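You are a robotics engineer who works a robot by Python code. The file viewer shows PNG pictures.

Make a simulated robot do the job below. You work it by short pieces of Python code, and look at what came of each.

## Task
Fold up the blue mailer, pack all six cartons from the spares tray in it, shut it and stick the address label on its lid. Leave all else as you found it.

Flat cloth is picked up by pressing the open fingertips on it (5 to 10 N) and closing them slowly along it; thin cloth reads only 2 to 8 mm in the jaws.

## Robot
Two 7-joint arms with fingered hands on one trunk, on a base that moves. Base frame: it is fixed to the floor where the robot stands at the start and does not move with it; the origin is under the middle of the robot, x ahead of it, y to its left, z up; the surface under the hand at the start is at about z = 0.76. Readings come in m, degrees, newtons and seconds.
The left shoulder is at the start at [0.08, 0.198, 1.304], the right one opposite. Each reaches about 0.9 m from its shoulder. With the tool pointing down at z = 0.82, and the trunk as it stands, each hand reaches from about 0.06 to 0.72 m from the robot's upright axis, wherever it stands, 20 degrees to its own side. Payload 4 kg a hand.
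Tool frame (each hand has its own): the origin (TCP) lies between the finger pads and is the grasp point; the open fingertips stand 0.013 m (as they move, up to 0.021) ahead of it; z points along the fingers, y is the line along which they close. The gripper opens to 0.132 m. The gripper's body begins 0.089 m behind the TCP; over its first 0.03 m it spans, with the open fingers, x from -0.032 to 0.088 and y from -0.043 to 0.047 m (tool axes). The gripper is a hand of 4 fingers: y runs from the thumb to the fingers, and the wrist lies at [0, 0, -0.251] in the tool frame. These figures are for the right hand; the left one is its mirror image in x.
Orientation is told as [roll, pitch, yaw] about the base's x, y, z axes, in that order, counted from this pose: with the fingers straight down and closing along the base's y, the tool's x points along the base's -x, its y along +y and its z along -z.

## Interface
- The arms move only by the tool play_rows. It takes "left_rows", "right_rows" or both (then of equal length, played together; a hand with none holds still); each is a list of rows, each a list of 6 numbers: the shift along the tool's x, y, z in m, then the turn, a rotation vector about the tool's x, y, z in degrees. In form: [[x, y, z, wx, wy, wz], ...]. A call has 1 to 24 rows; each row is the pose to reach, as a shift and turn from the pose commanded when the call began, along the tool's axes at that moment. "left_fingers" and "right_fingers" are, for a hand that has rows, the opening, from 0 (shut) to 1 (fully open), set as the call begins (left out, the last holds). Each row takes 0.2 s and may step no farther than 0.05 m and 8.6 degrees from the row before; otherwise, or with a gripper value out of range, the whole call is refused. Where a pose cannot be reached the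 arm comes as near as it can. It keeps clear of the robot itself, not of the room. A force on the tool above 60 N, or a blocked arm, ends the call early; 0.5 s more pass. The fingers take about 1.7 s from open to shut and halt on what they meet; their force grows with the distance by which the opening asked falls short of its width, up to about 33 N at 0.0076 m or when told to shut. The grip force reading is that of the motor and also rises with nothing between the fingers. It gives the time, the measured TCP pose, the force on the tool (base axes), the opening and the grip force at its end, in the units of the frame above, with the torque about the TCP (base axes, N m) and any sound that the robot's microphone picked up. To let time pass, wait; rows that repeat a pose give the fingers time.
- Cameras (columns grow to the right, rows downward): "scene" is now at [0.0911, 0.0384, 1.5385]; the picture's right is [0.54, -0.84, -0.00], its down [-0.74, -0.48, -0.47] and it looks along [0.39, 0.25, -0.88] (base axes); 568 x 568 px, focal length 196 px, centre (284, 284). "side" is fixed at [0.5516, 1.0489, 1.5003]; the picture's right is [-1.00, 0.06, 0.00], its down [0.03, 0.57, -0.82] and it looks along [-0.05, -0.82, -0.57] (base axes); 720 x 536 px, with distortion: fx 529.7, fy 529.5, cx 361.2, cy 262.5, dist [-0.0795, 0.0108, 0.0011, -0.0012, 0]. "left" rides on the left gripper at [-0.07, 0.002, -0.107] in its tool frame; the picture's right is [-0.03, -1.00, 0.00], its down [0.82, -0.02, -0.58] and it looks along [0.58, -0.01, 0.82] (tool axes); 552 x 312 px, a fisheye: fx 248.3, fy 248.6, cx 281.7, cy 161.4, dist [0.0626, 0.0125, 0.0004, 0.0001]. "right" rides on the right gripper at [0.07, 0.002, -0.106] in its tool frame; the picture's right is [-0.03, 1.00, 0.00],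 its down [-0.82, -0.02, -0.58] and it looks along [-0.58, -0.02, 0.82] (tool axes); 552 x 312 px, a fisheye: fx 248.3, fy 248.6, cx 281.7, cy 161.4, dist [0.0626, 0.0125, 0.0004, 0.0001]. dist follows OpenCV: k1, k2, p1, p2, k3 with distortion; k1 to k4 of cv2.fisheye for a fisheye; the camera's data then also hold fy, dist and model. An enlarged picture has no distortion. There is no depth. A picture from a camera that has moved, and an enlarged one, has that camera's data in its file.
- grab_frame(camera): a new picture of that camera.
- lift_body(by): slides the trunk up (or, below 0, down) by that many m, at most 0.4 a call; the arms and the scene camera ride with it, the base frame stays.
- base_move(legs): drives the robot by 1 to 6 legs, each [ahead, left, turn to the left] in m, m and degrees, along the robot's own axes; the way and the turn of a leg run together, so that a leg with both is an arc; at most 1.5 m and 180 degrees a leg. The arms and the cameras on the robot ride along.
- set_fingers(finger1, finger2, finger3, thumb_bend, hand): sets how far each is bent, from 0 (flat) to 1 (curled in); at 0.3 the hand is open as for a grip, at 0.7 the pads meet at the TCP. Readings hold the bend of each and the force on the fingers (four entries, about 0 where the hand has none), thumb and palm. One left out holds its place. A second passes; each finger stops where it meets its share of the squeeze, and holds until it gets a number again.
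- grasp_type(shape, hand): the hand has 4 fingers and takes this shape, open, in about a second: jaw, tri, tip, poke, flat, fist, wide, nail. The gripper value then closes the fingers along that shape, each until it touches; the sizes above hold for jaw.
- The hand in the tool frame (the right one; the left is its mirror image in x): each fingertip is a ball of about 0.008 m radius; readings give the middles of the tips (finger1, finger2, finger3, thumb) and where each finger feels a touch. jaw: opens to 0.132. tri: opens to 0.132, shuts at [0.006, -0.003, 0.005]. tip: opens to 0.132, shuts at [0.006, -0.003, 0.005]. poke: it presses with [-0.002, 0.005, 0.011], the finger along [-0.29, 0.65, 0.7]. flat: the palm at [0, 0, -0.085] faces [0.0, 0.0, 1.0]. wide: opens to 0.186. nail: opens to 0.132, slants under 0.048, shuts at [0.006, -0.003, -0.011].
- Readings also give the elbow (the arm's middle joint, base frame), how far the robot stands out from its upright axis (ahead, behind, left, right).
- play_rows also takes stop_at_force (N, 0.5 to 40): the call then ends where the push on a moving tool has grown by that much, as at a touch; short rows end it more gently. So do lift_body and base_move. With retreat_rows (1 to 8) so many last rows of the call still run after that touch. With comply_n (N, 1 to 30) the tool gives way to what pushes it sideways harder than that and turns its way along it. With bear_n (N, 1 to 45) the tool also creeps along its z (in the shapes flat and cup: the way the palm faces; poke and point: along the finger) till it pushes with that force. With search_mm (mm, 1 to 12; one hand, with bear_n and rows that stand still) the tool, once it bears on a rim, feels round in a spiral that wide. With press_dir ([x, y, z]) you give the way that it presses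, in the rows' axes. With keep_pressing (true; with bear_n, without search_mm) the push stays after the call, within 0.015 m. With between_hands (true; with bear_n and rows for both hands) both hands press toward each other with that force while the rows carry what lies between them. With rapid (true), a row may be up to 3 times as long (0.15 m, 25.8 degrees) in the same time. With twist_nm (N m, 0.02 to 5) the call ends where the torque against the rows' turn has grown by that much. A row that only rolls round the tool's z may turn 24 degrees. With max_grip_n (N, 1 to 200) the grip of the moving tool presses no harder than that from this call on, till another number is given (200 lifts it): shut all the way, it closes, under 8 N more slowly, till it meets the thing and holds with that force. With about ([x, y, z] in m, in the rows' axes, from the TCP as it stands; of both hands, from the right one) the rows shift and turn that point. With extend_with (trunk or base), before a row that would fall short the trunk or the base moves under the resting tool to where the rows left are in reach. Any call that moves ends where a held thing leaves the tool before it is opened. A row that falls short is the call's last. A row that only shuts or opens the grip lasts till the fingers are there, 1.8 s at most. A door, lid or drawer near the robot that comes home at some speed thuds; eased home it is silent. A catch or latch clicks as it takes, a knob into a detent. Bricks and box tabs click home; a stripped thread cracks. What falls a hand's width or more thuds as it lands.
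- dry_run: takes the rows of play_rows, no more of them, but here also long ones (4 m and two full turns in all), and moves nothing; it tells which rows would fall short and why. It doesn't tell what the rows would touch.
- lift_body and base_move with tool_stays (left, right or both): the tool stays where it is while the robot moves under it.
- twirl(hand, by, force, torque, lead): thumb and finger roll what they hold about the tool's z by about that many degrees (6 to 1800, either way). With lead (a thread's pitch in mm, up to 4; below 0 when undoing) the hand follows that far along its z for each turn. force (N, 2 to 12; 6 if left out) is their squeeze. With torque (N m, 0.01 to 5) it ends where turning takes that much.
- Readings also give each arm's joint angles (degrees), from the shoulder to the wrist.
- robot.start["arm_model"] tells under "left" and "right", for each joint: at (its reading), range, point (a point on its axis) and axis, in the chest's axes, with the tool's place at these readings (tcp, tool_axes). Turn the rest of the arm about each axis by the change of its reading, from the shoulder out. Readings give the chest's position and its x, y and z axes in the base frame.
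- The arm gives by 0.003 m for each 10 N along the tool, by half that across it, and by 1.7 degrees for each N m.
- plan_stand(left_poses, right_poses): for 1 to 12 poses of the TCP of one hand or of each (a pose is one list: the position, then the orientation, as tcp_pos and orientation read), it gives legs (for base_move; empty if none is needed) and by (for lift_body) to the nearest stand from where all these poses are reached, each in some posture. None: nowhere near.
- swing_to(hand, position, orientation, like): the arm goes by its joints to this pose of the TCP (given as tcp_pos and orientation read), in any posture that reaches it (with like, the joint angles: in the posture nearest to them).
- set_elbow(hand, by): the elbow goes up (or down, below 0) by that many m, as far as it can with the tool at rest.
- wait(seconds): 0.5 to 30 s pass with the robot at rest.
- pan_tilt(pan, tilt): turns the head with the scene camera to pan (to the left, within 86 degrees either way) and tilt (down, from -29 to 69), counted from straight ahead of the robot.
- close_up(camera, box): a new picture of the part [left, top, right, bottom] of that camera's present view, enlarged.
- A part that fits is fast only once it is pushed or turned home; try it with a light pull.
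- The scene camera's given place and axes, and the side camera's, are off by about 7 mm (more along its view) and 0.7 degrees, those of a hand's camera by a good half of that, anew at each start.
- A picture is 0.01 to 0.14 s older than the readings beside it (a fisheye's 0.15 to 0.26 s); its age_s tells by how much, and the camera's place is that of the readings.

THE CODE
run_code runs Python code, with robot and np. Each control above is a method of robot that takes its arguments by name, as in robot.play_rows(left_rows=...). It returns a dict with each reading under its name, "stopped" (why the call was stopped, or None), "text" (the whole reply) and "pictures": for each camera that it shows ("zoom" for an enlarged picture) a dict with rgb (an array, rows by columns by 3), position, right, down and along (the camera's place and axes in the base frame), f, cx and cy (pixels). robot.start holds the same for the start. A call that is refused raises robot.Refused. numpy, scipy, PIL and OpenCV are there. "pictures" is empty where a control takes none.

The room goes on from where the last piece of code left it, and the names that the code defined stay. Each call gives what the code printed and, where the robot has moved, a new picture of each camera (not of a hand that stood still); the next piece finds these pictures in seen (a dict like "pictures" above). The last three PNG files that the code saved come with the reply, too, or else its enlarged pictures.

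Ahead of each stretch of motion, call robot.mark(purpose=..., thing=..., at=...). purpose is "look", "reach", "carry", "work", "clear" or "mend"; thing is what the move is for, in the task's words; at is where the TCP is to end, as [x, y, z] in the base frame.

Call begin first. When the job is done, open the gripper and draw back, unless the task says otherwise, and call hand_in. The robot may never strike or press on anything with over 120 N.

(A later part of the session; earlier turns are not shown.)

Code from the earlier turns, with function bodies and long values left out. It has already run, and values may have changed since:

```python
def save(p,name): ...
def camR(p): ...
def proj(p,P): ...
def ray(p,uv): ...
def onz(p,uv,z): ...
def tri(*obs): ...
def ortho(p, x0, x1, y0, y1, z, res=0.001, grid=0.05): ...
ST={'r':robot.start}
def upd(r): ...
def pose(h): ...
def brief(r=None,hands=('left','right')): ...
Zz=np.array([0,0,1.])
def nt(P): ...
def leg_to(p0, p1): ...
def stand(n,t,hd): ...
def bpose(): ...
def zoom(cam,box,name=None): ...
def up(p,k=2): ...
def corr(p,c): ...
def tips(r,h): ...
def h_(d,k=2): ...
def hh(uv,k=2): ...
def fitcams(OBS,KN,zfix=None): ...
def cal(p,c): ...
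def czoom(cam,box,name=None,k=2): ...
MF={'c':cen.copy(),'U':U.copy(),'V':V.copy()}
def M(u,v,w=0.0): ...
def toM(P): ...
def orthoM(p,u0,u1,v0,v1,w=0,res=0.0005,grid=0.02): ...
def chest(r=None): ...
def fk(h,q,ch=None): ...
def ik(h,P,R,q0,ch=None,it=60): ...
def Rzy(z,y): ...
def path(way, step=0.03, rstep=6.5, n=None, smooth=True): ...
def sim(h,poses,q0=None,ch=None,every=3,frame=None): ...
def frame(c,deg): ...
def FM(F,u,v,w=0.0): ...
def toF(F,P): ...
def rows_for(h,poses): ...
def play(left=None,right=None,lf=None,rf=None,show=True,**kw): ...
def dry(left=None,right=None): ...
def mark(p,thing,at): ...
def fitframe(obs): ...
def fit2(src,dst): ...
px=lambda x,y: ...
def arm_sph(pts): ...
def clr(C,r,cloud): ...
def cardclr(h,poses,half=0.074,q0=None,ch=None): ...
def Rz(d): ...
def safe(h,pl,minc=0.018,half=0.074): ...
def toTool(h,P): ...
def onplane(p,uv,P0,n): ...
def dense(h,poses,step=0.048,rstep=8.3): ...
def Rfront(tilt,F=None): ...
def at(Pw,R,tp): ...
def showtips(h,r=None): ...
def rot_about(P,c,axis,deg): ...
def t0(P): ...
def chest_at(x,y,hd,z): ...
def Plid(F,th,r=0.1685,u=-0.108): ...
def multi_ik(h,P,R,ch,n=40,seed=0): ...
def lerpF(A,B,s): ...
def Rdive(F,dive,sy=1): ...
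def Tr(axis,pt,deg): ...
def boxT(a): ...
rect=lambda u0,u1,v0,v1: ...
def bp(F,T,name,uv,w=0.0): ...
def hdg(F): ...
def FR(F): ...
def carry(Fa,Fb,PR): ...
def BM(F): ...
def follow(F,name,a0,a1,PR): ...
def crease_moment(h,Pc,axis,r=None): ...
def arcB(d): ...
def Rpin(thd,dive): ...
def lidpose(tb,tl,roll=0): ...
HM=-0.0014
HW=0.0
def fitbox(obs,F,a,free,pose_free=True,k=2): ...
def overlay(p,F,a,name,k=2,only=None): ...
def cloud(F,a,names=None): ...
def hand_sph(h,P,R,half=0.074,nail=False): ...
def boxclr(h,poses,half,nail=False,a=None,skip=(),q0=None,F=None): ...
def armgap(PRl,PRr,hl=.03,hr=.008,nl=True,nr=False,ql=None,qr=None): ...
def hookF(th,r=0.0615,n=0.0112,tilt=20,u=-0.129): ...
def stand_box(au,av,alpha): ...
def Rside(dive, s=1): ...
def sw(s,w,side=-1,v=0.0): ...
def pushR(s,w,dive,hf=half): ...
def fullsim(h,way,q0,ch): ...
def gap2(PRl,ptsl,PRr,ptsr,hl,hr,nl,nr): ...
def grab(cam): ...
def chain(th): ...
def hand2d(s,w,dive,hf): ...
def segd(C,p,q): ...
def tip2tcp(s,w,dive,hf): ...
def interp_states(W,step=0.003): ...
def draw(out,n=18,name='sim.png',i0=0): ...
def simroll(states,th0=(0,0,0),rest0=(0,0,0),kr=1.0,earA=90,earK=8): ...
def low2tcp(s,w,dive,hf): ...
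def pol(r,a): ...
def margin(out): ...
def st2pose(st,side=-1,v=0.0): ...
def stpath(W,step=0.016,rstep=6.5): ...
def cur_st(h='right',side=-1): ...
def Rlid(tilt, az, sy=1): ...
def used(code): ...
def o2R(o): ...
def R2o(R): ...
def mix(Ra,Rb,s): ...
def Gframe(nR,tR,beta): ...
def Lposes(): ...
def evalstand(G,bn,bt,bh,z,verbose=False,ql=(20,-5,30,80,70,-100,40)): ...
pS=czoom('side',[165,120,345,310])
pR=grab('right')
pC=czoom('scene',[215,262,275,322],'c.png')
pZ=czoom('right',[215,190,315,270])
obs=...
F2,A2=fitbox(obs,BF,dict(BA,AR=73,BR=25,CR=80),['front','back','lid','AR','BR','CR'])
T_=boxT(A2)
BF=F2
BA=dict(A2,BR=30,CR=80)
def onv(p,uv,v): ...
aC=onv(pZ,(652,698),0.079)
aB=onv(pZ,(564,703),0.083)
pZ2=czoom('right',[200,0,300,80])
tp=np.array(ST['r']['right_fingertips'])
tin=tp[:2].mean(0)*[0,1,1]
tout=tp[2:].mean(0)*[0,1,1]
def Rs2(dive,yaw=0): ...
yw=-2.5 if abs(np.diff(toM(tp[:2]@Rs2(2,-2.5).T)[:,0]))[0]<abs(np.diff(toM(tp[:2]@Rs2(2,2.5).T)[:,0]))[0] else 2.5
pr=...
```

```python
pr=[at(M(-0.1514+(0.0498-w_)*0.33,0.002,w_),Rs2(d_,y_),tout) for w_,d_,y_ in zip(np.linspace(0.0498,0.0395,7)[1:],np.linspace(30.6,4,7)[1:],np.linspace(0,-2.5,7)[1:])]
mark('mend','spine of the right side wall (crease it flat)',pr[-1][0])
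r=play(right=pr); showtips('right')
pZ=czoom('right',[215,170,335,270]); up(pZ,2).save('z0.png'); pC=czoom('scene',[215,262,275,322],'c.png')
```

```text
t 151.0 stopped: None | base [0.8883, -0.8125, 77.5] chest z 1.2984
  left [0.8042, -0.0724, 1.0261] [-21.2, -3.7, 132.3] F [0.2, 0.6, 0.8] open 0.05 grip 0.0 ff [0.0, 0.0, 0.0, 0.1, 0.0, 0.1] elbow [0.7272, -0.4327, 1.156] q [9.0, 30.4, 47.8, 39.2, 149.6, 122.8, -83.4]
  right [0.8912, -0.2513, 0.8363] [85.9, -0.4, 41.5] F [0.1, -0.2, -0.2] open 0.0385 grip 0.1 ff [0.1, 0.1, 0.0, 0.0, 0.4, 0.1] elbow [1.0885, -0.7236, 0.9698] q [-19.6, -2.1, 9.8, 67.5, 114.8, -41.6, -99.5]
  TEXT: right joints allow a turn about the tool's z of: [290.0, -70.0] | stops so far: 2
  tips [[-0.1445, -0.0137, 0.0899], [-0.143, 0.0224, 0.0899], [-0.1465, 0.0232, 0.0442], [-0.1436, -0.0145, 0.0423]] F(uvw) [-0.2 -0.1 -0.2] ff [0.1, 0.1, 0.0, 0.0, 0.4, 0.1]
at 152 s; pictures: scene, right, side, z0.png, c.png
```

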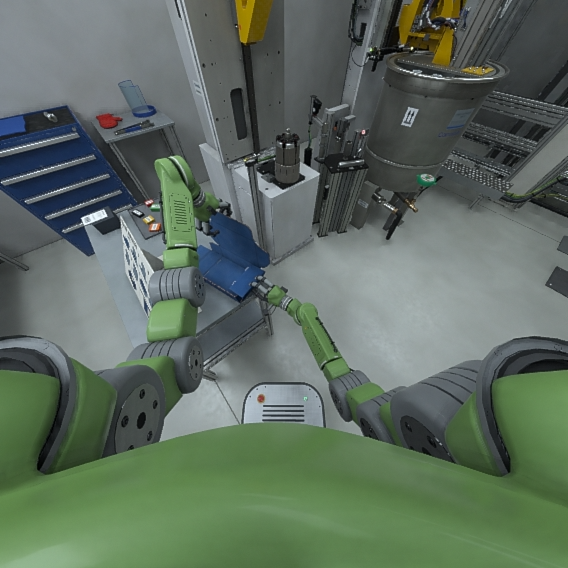

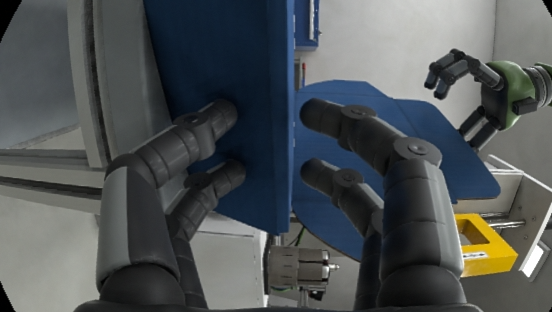

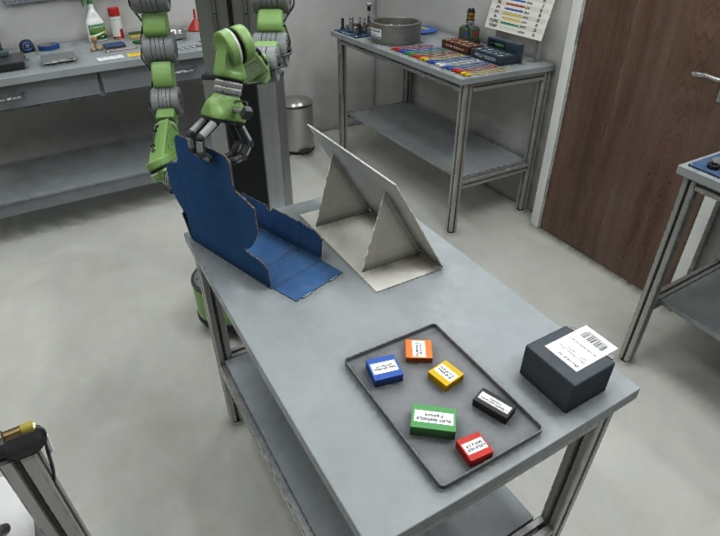

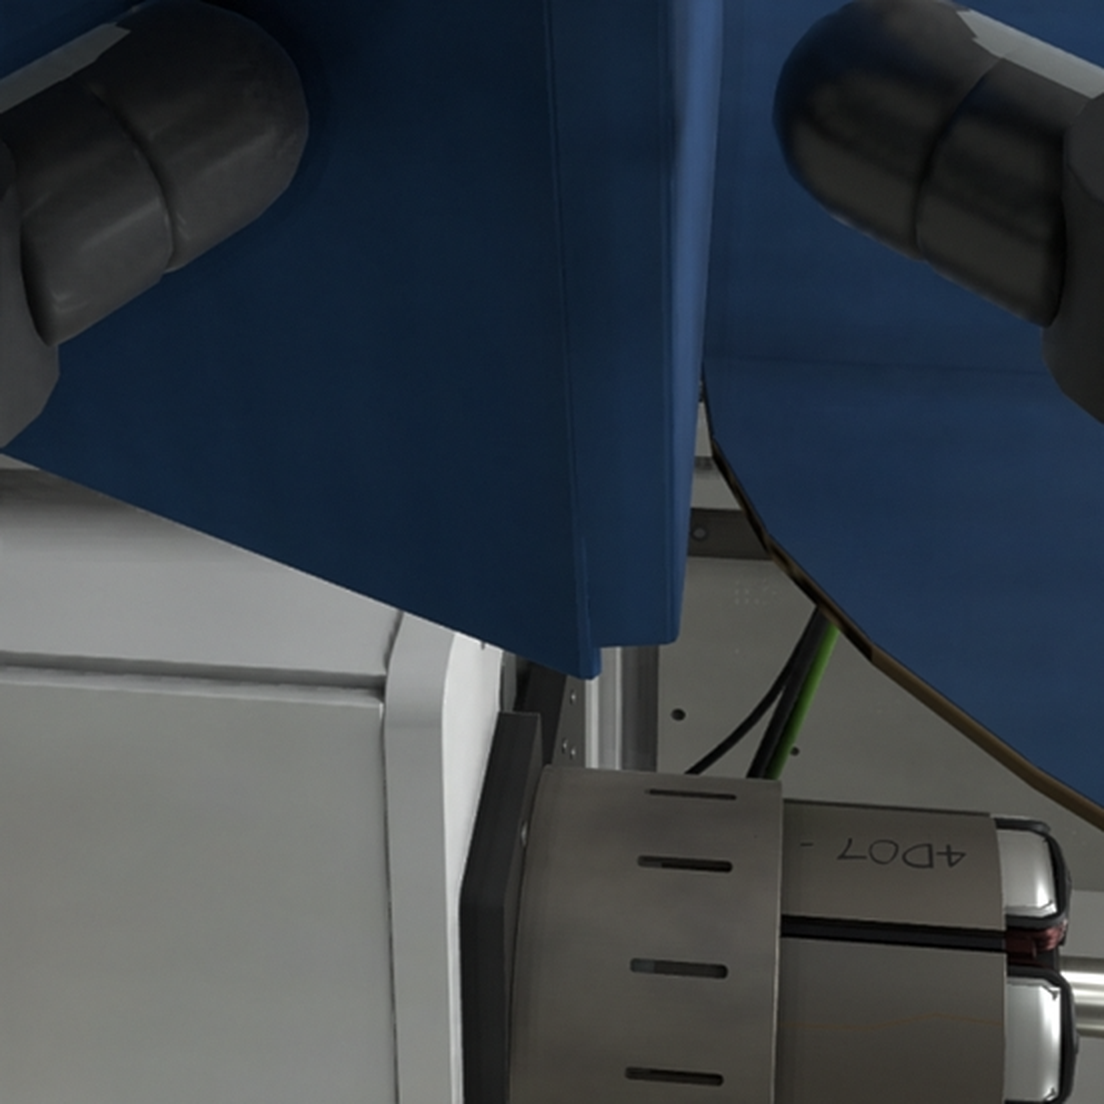

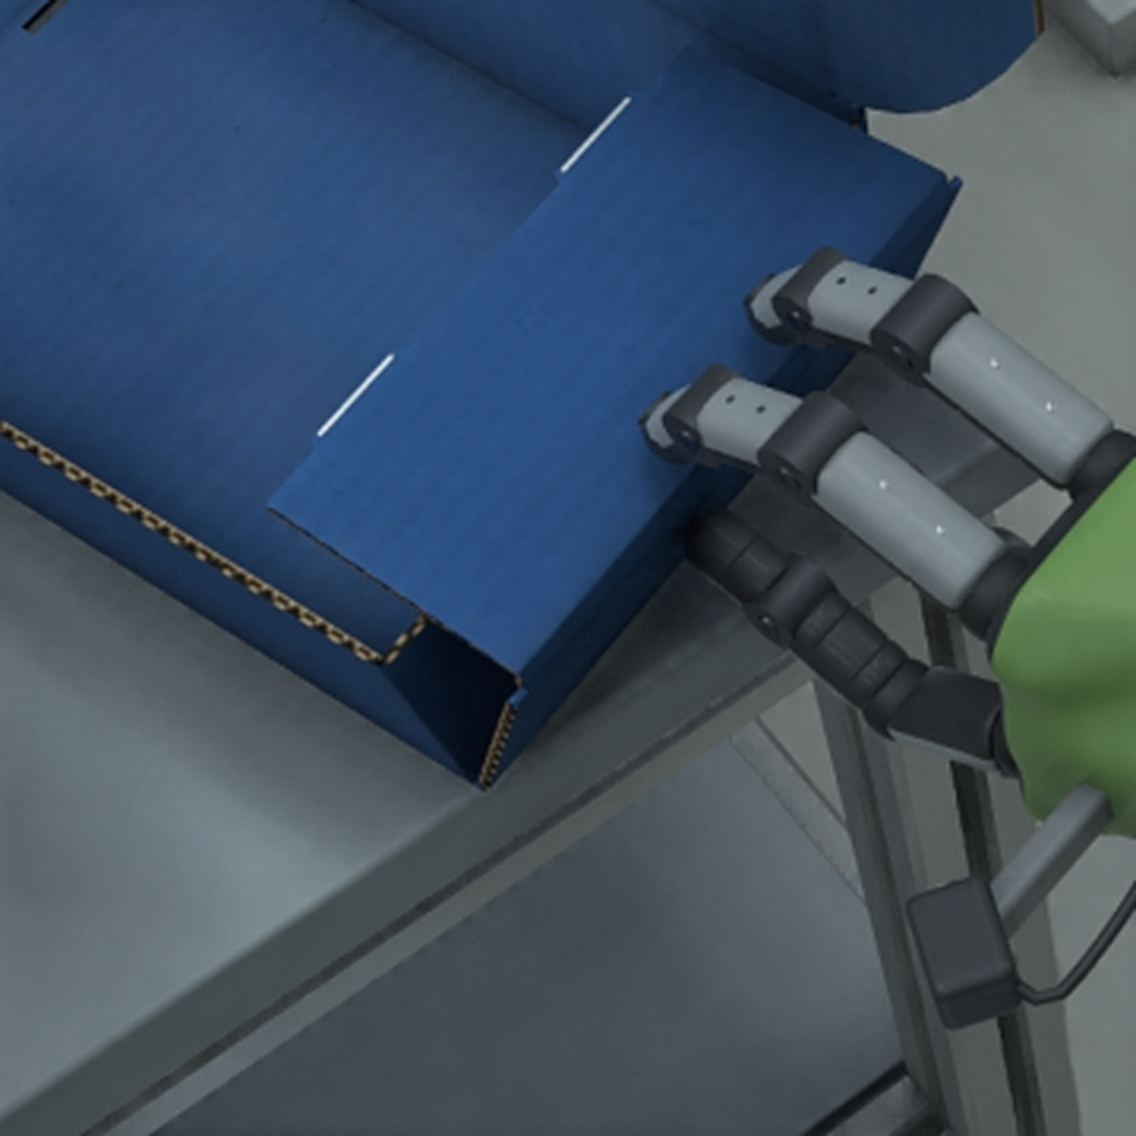

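```python
aC=onv(pZ,(668,628),0.079); print('C',aC.round(4),'scene',onv(pC,(515,674),-0.079).round(4),onv(pC,(946,178),0.079).round(4))
b0=toM(onz(pC,[hh((486,787),2)],0.7621)[0]); print('base corner',b0.round(4))
tp=np.array(ST['r']['right_fingertips']); tin=tp[:2].mean(0)*[0,1,1]; tout=tp[2:].mean(0)*[0,1,1]
P_,R_=pose('right'); print(toM(P_+R_@tin).round(4),toM(P_+R_@tout).round(4))
```

```text
C [-0.1463  0.079   0.0768] scene [-0.146  -0.079   0.0792] [-0.1448  0.079   0.076 ]
base corner [-0.1197 -0.0806 -0.0014]
[-0.1437  0.0041  0.0899] [-0.1451  0.0044  0.0433]
at 152 s; pictures: none, as the robot has not moved
```

```python
def down(h): return [float(x) for x in pose(h)[1].T@np.array([0,0,-1.])]
pr=[at(M(-0.1437,0.004,0.0865),Rs2(4,-2.5),tin)]*2+[at(M(u_,0.004,w_),Rs2(d_,-2.5),tin) for u_,w_,d_ in zip(np.linspace(-0.1437,-0.1150,7)[1:],[0.0873,0.088,0.0886,0.089,0.0892,0.0893],np.linspace(4,20,7)[1:])]
mark('mend','spine of the right side wall (crease it flat)',pr[-1][0])
r=play(right=pr,bear_n=8,press_dir=down('right')); showtips('right')
pZ=czoom('right',[215,170,335,270]); up(pZ,2).save('z0.png'); pC=czoom('scene',[215,262,275,322],'c.png')
```

```text
t 153.7 stopped: None | base [0.8883, -0.8125, 77.5] chest z 1.299
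  left [0.8045, -0.0733, 1.0263] [-21.2, -3.7, 132.3] F [0.4, 0.5, 0.5] open 0.05 grip 0.0 ff [0.0, 0.2, 0.2, 0.1, 0.0, 0.0] elbow [0.7272, -0.4327, 1.156] q [9.0, 30.5, 47.6, 39.1, 149.7, 122.7, -83.3]
  right [0.8761, -0.2362, 0.8223] [70.3, 0.1, 41.9] F [0.6, -2.3, 8.0] open 0.0426 grip 0.0 ff [3.5, 3.9, 1.1, 0.0, 2.6, 0.1] elbow [1.0867, -0.707, 0.9825] q [-22.8, -5.4, 24.1, 63.8, 75.3, -38.6, -63.1]
  TEXT: right joints allow a turn about the tool's z of: [270.0, -110.0] | stops so far: 2
  tips [[-0.1135, -0.0141, 0.0811], [-0.1147, 0.0212, 0.0804], [-0.1335, 0.0217, 0.0288], [-0.1307, -0.0155, 0.0284]] F(uvw) [-2.1 -1.2  8. ] ff [3.5, 3.9, 1.1, 0.0, 2.6, 0.1]
  touch [[0.0182, 0.0182, 0.0041], [-0.0187, 0.0192, 0.0053], [-0.0135, -0.0294, 0.0138], [0.021, -0.0292, 0.0117]]
at 154 s; pictures: scene, right, side, z0.png, c.png
```

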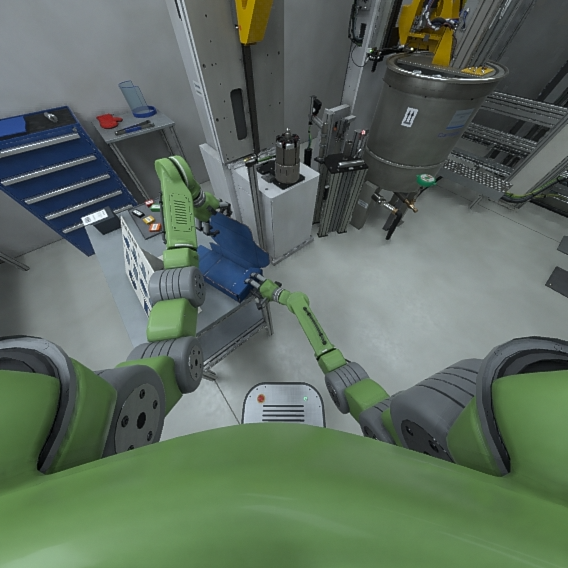

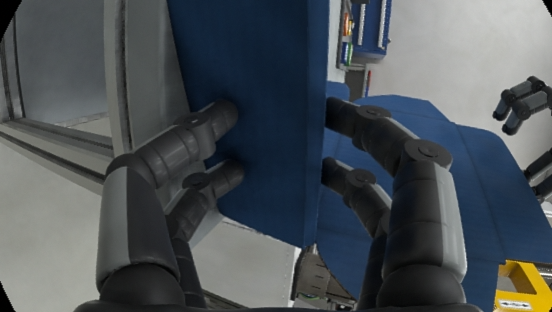

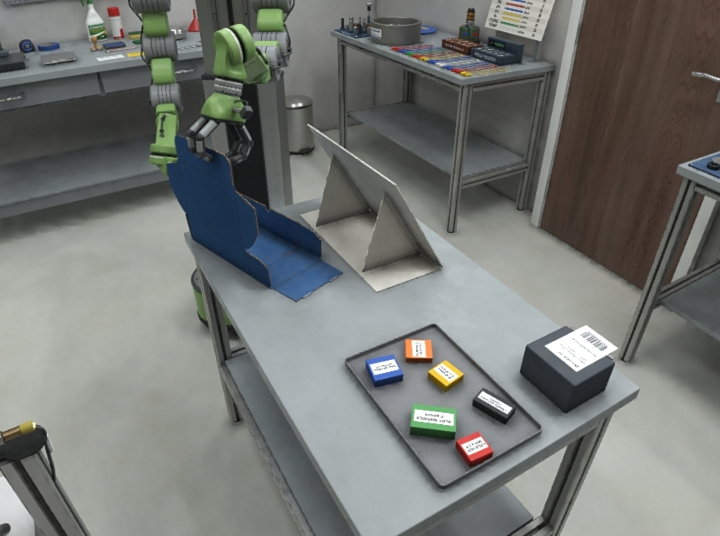

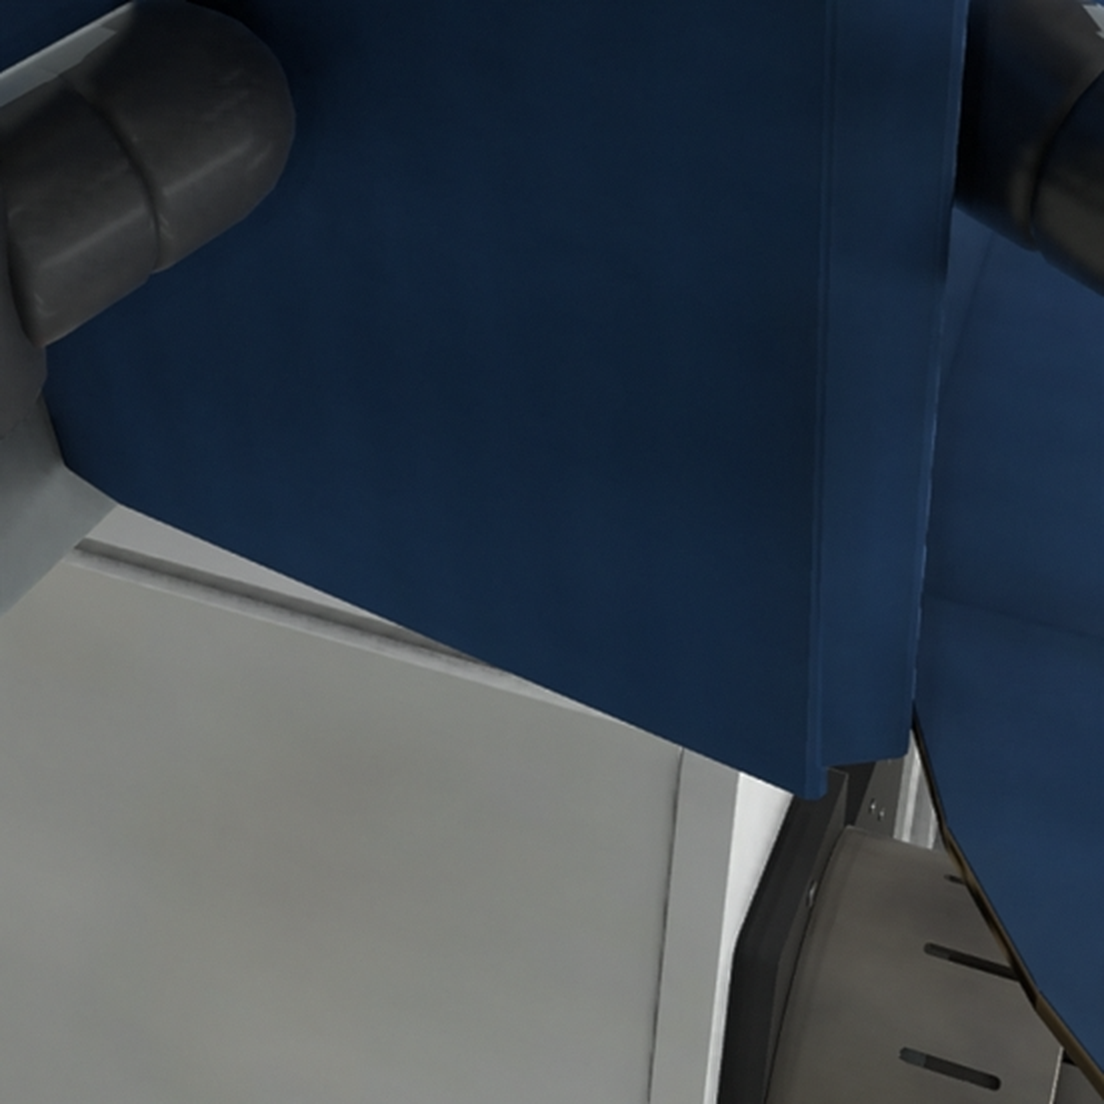

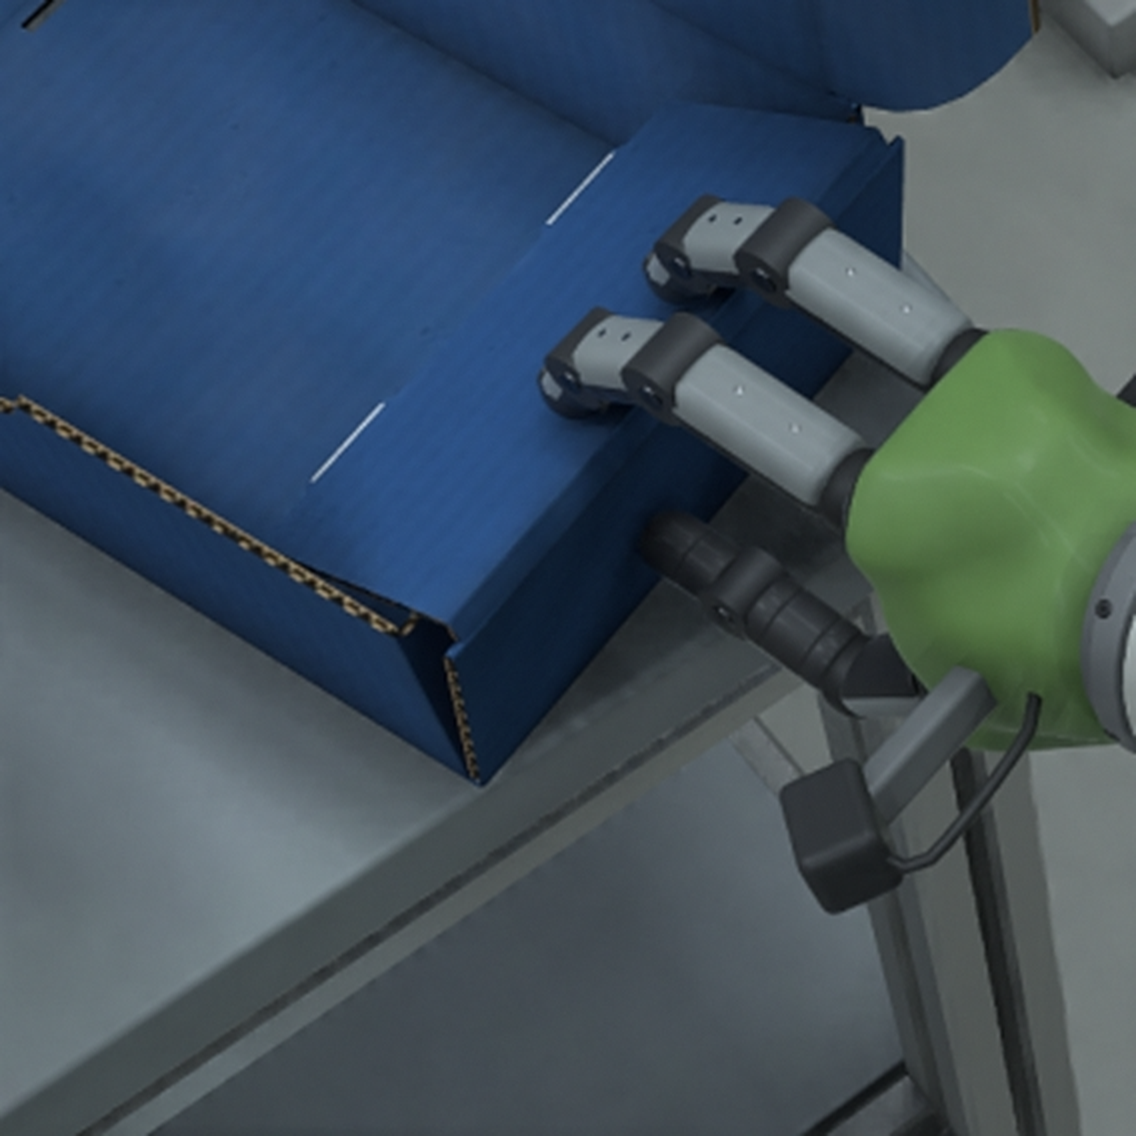

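```python
aC=onv(pZ,(897,746),0.079); aB=onv(pZ,(812,783),0.083); aA=onv(pZ,(78,455),0.083); print('C',aC.round(4),'B',aB.round(4),'A',aA.round(4))
print('scene C',onv(pC,(444,622),-0.079).round(4),onv(pC,(876,130),0.079).round(4),'B',onv(pC,(451,652),-0.083).round(4),onv(pC,(899,142),0.083).round(4),'tab',onv(pC,(347,442),-0.0431).round(4),onv(pC,(581,188),0.0431).round(4))
pS=czoom('side',[165,120,345,310],'s.png'); pL=zoom('left',[120,120,280,260]); up(pL,2).save('l.png'); up(grab('right'),2).save('r.png')
```

```text
C [-0.1255  0.079   0.0793] B [-0.1283  0.083   0.0733] A [-0.117   0.083  -0.0006]
scene C [-0.127  -0.079   0.0823] [-0.1249  0.079   0.0797] B [-0.1316 -0.083   0.0796] [-0.1279  0.083   0.0726] tab [-0.0582 -0.0431  0.0468] [-0.0584  0.0431  0.0477]
at 154 s; pictures: s.png, l.png, r.png
```

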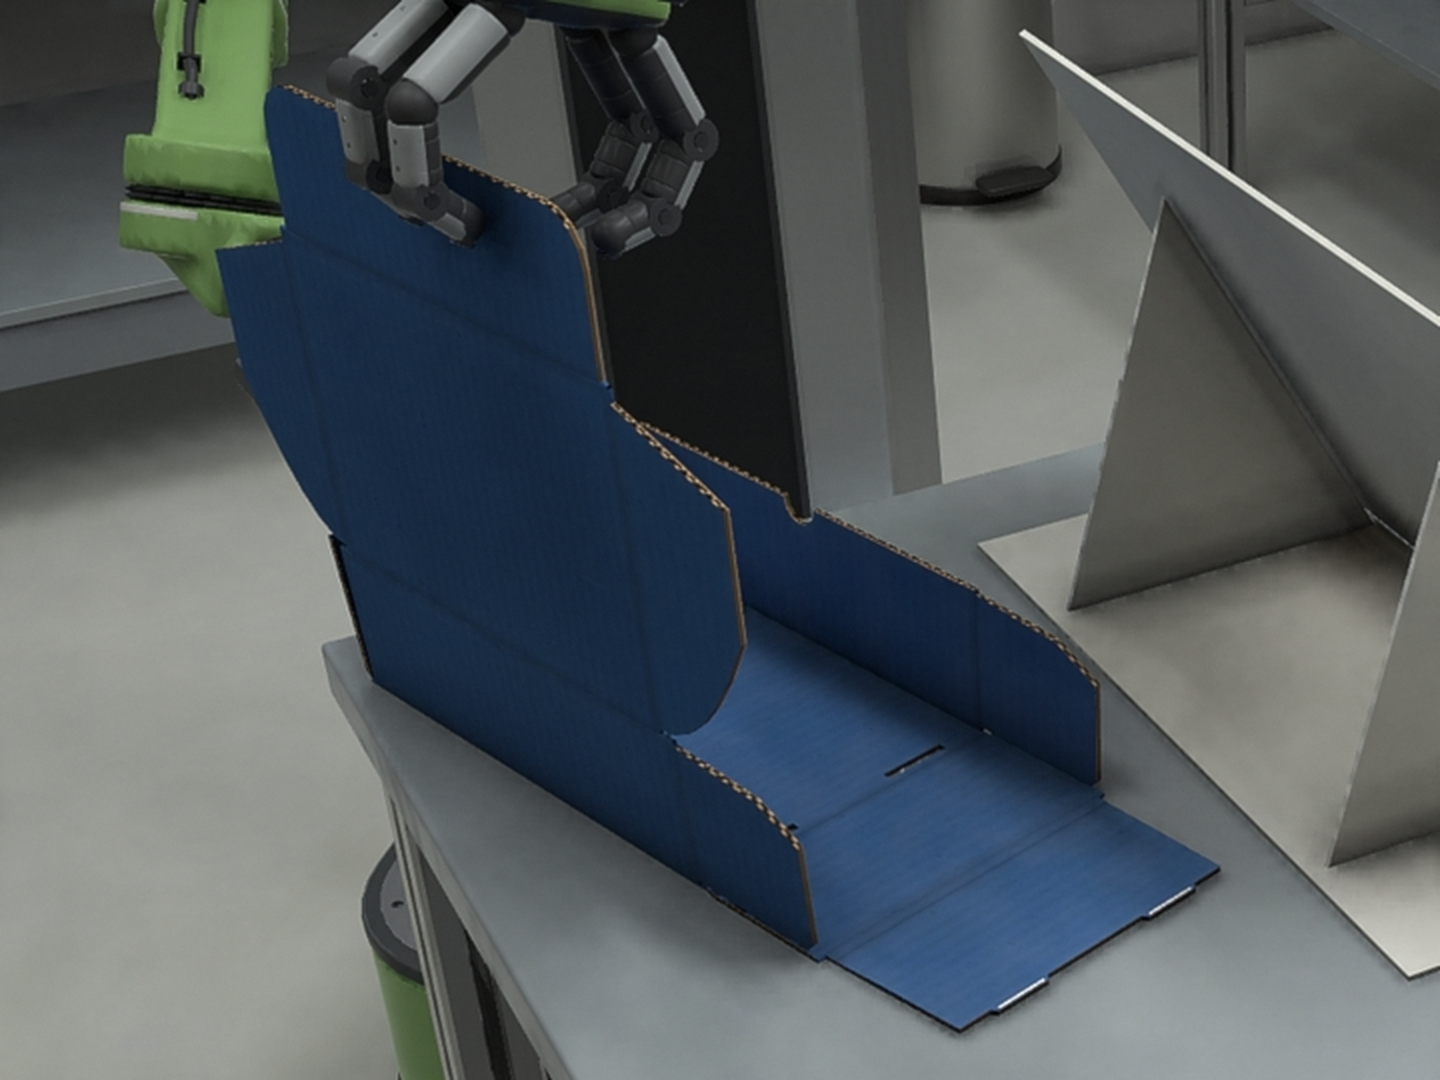

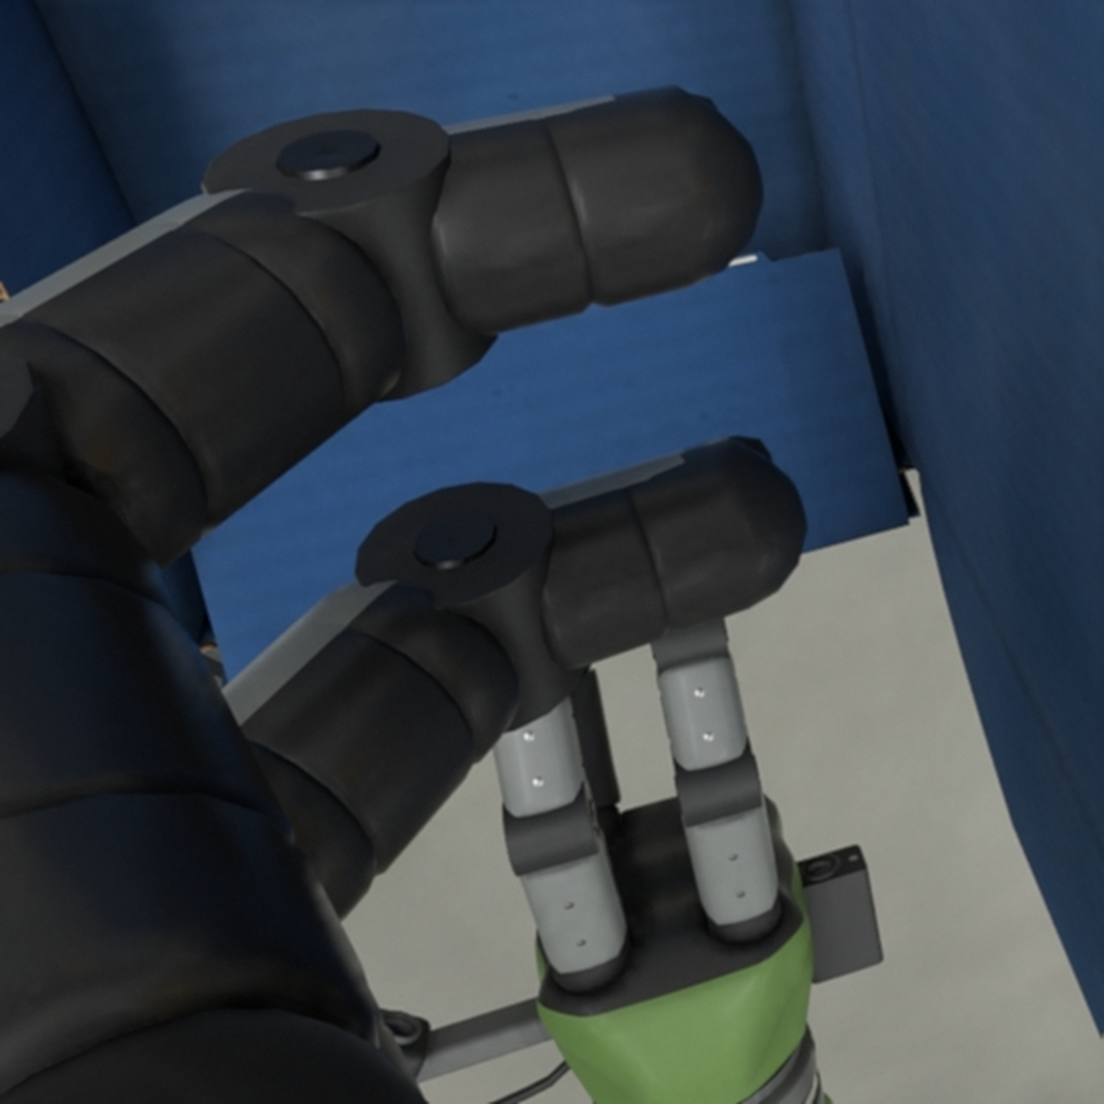

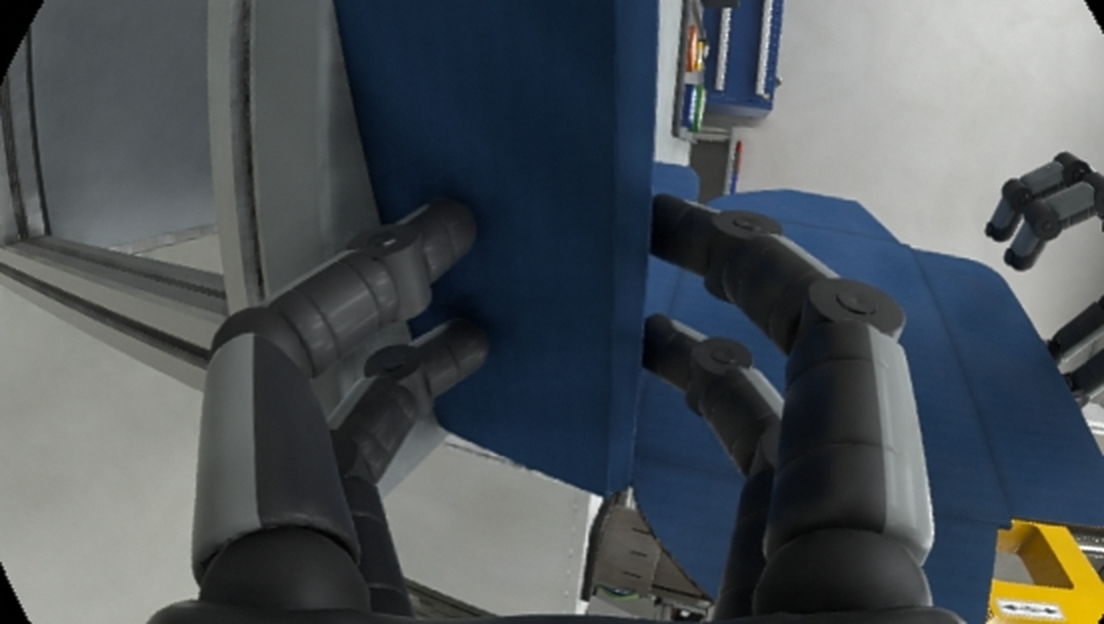

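```python
obs=[(pS,(958,1029),'CL',(0.2806,0.0757)),(pS,(1220,869),'CL',(0.2806,-0.0757)),(pS,(1098,684),'eFL',(0.2,-0.139)),(pS,(800,847),'eBL',(0.2,0.139)),(pS,(218,250),'dR',(-0.181,0.287)),(pS,(914,761),'base',(0.1192,-0.0431),0.0),(pS,(725,508),'dL',(0.181,0.287)),
(pC,(480,783),'AR',(-0.125,-0.083)),(pC,(398,630),'front',(-0.123,-0.157)),(pZ,(78,455),'AR',(-0.125,0.083))]
apexW=[M(*aC),M(*onv(pC,(444,622),-0.079))]
BF,BA=fitbox(obs,BF,dict(BA,AR=81.5,BR=35,CR=89),['front','back','lid']); MF.update(BF)
print('apex',np.round(toM(apexW),4)); showtips('right')
def Rpress(t): a=np.radians(t); return Rzy(-np.sin(a)*MF['U']-np.cos(a)*Zz,-MF['U'])
tpz=np.array([0,-0.0155,-0.011]); Rp=Rpress(27); ua=float(toM(apexW)[:,0].mean())
Pp=at(M(ua-0.006,-0.057,0.096),Rp,tpz); P_,Ra=pose('left')
way=[pose('left'),(P_+0.014*MF['V']+0.045*Zz,Ra),(M(-0.02,0.01,0.30),mix(Ra,Rp,0.3)),(Pp[0]+0.03*MF['U']+0.09*Zz-0.005*MF['V'],mix(Ra,Rp,0.85)),(Pp[0]+0.004*MF['U']+0.025*Zz,Rp),Pp]
pl=path(way,step=0.035,rstep=7.5); print(len(pl))
o=boxclr('left',pl,np.r_[[0.033]*3,[0.0155]*(len(pl)-3)],nail=True)
ptsR=fk('right',ST['r']['right_joint angles'])[2]
print([float(round(gap2(w_,x[2],pose('right'),ptsR,0.0155,0.027,True,False),3)) for w_,x in zip(pl,o)])
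ok=safe('left',pl,half=0.04)
```

```text
centre(M0) [-0.1624  0.0143] hdg 134.5 {'front': np.float64(89.2), 'back': np.float64(88.6), 'lid': np.float64(1.3)} res mm [2.5 1.4 0.6 0.4 2.6 0.9 0.7 1.4 0.4 1.8]
apex [[-0.1332  0.0785  0.0793]
 [-0.134  -0.0795  0.0823]]
  tips [[-0.1208, -0.0145, 0.0811], [-0.1222, 0.0208, 0.0804], [-0.1409, 0.0212, 0.0288], [-0.138, -0.016, 0.0284]] F(uvw) [-2.1 -1.2  8. ] ff [3.5, 3.9, 1.1, 0.0, 2.6, 0.1]
  touch [[0.0182, 0.0182, 0.0041], [-0.0187, 0.0192, 0.0053], [-0.0135, -0.0294, 0.0138], [0.021, -0.0292, 0.0117]]
16
tuck19 tuck22 tuck12 tuck22 tuck34 tuck43 tuck49 tuck53 tuck61 tuck73 tuck85 tuck91 tuck93 CR73 CR38 CR5 | q [  6   6  47  47 135 157  -9] err 0.000
[0.242, 0.244, 0.235, 0.224, 0.214, 0.204, 0.191, 0.176, 0.159, 0.14, 0.119, 0.097, 0.074, 0.047, 0.017, 0.004]
card clearance 0.115 every row is in reach
at 154 s; pictures: scene, side
```

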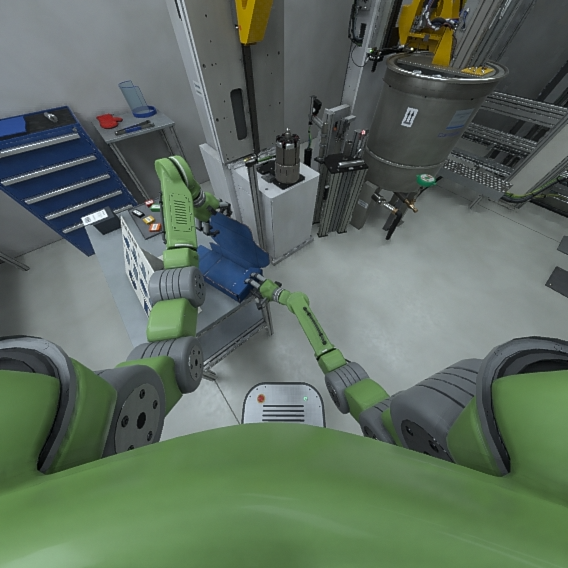

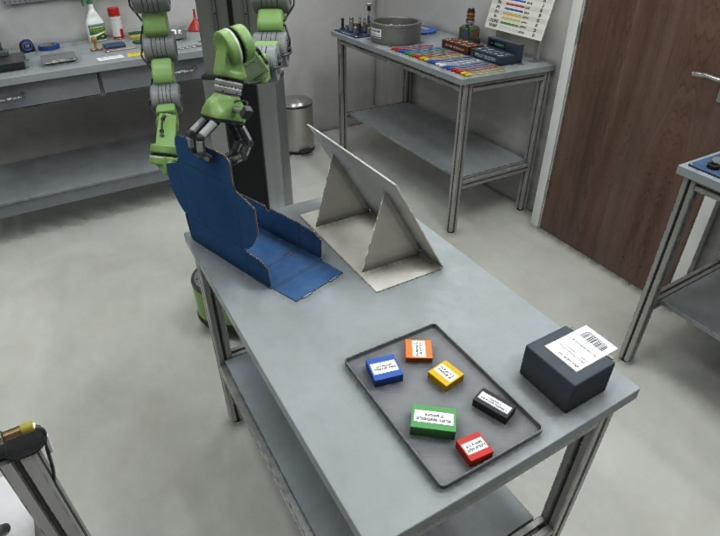

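```python
Pp=at(M(ua-0.006,-0.0595,0.097),Rp,tpz)
way=[pose('left'),(P_+0.014*MF['V']+0.045*Zz,Ra),(M(-0.02,0.01,0.31),mix(Ra,Rp,0.3)),(Pp[0]+0.03*MF['U']+0.09*Zz-0.008*MF['V'],mix(Ra,Rp,0.9)),(Pp[0]+0.004*MF['U']+0.025*Zz-0.002*MF['V'],Rp),Pp]
pl=path(way,step=0.033,rstep=7.5)
mark('mend','spine of the right side wall (crease it flat)',Pp[0])
r=play(left=pl[:2],show=False)
if not r['stopped']: r=play(left=pl[2:],lf=0.015/0.132)
brief(); showtips('left'); showtips('right')
pR=grab('right'); up(pR,2).save('r.png'); pC=czoom('scene',[215,262,275,322],'c.png'); pS=czoom('side',[165,120,345,310],'s.png')
```

```text
t 158.9 stopped: None | base [0.8883, -0.8125, 77.5] chest z 1.2988
  left [0.848, -0.299, 0.8525] [27.0, 0.0, -135.7] F [-0.5, -0.6, 0.7] open 0.0146 grip 0.1 ff [0.0, 0.1, 0.0, 0.0, 0.1, 0.1] elbow [0.7294, -0.5251, 1.0895] q [5.9, 0.6, 62.8, 31.3, 145.2, 144.1, -0.7]
  right [0.8751, -0.2373, 0.8236] [70.2, -0.1, 42.0] F [0.5, -3.0, 10.9] open 0.0422 grip 0.0 ff [6.1, 8.8, 4.8, 0.1, 3.8, 0.0] elbow [1.0823, -0.7049, 0.9835] q [-22.7, -4.1, 21.3, 65.9, 74.1, -39.1, -61.6]
  TEXT: left joints allow a turn about the tool's z of: [180.0, -180.0] | stops so far: 2
t 158.9 stopped: None | base [0.8883, -0.8125, 77.5] chest z 1.2988
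  left [0.848, -0.299, 0.8525] [27.0, 0.0, -135.7] F [-0.5, -0.6, 0.7] open 0.0146 grip 0.1 ff [0.0, 0.1, 0.0, 0.0, 0.1, 0.1] elbow [0.7294, -0.5251, 1.0895] q [5.9, 0.6, 62.8, 31.3, 145.2, 144.1, -0.7]
  right [0.8751, -0.2373, 0.8236] [70.2, -0.1, 42.0] F [0.5, -3.0, 10.9] open 0.0422 grip 0.0 ff [6.1, 8.8, 4.8, 0.1, 3.8, 0.0] elbow [1.0823, -0.7049, 0.9835] q [-22.7, -4.1, 21.3, 65.9, 74.1, -39.1, -61.6]
  tips [[-0.1688, -0.0797, 0.1062], [-0.1687, -0.042, 0.106], [-0.1416, -0.0423, 0.0916], [-0.1402, -0.0785, 0.0909]] F(uvw) [-0.1 -0.8  0.7] ff [0.0, 0.1, 0.0, 0.0, 0.1, 0.1]
  tips [[-0.123, -0.0156, 0.0796], [-0.1246, 0.0208, 0.0803], [-0.1415, 0.0203, 0.0312], [-0.1386, -0.0174, 0.0302]] F(uvw) [-2.5 -1.7 10.9] ff [6.1, 8.8, 4.8, 0.1, 3.8, 0.0]
  touch [[0.0175, 0.0167, 0.0026], [-0.0191, 0.0176, 0.0036], [-0.0139, -0.0298, 0.0136], [0.0211, -0.0287, 0.011]]
at 159 s; pictures: scene, left, side, r.png, c.png, s.png
```

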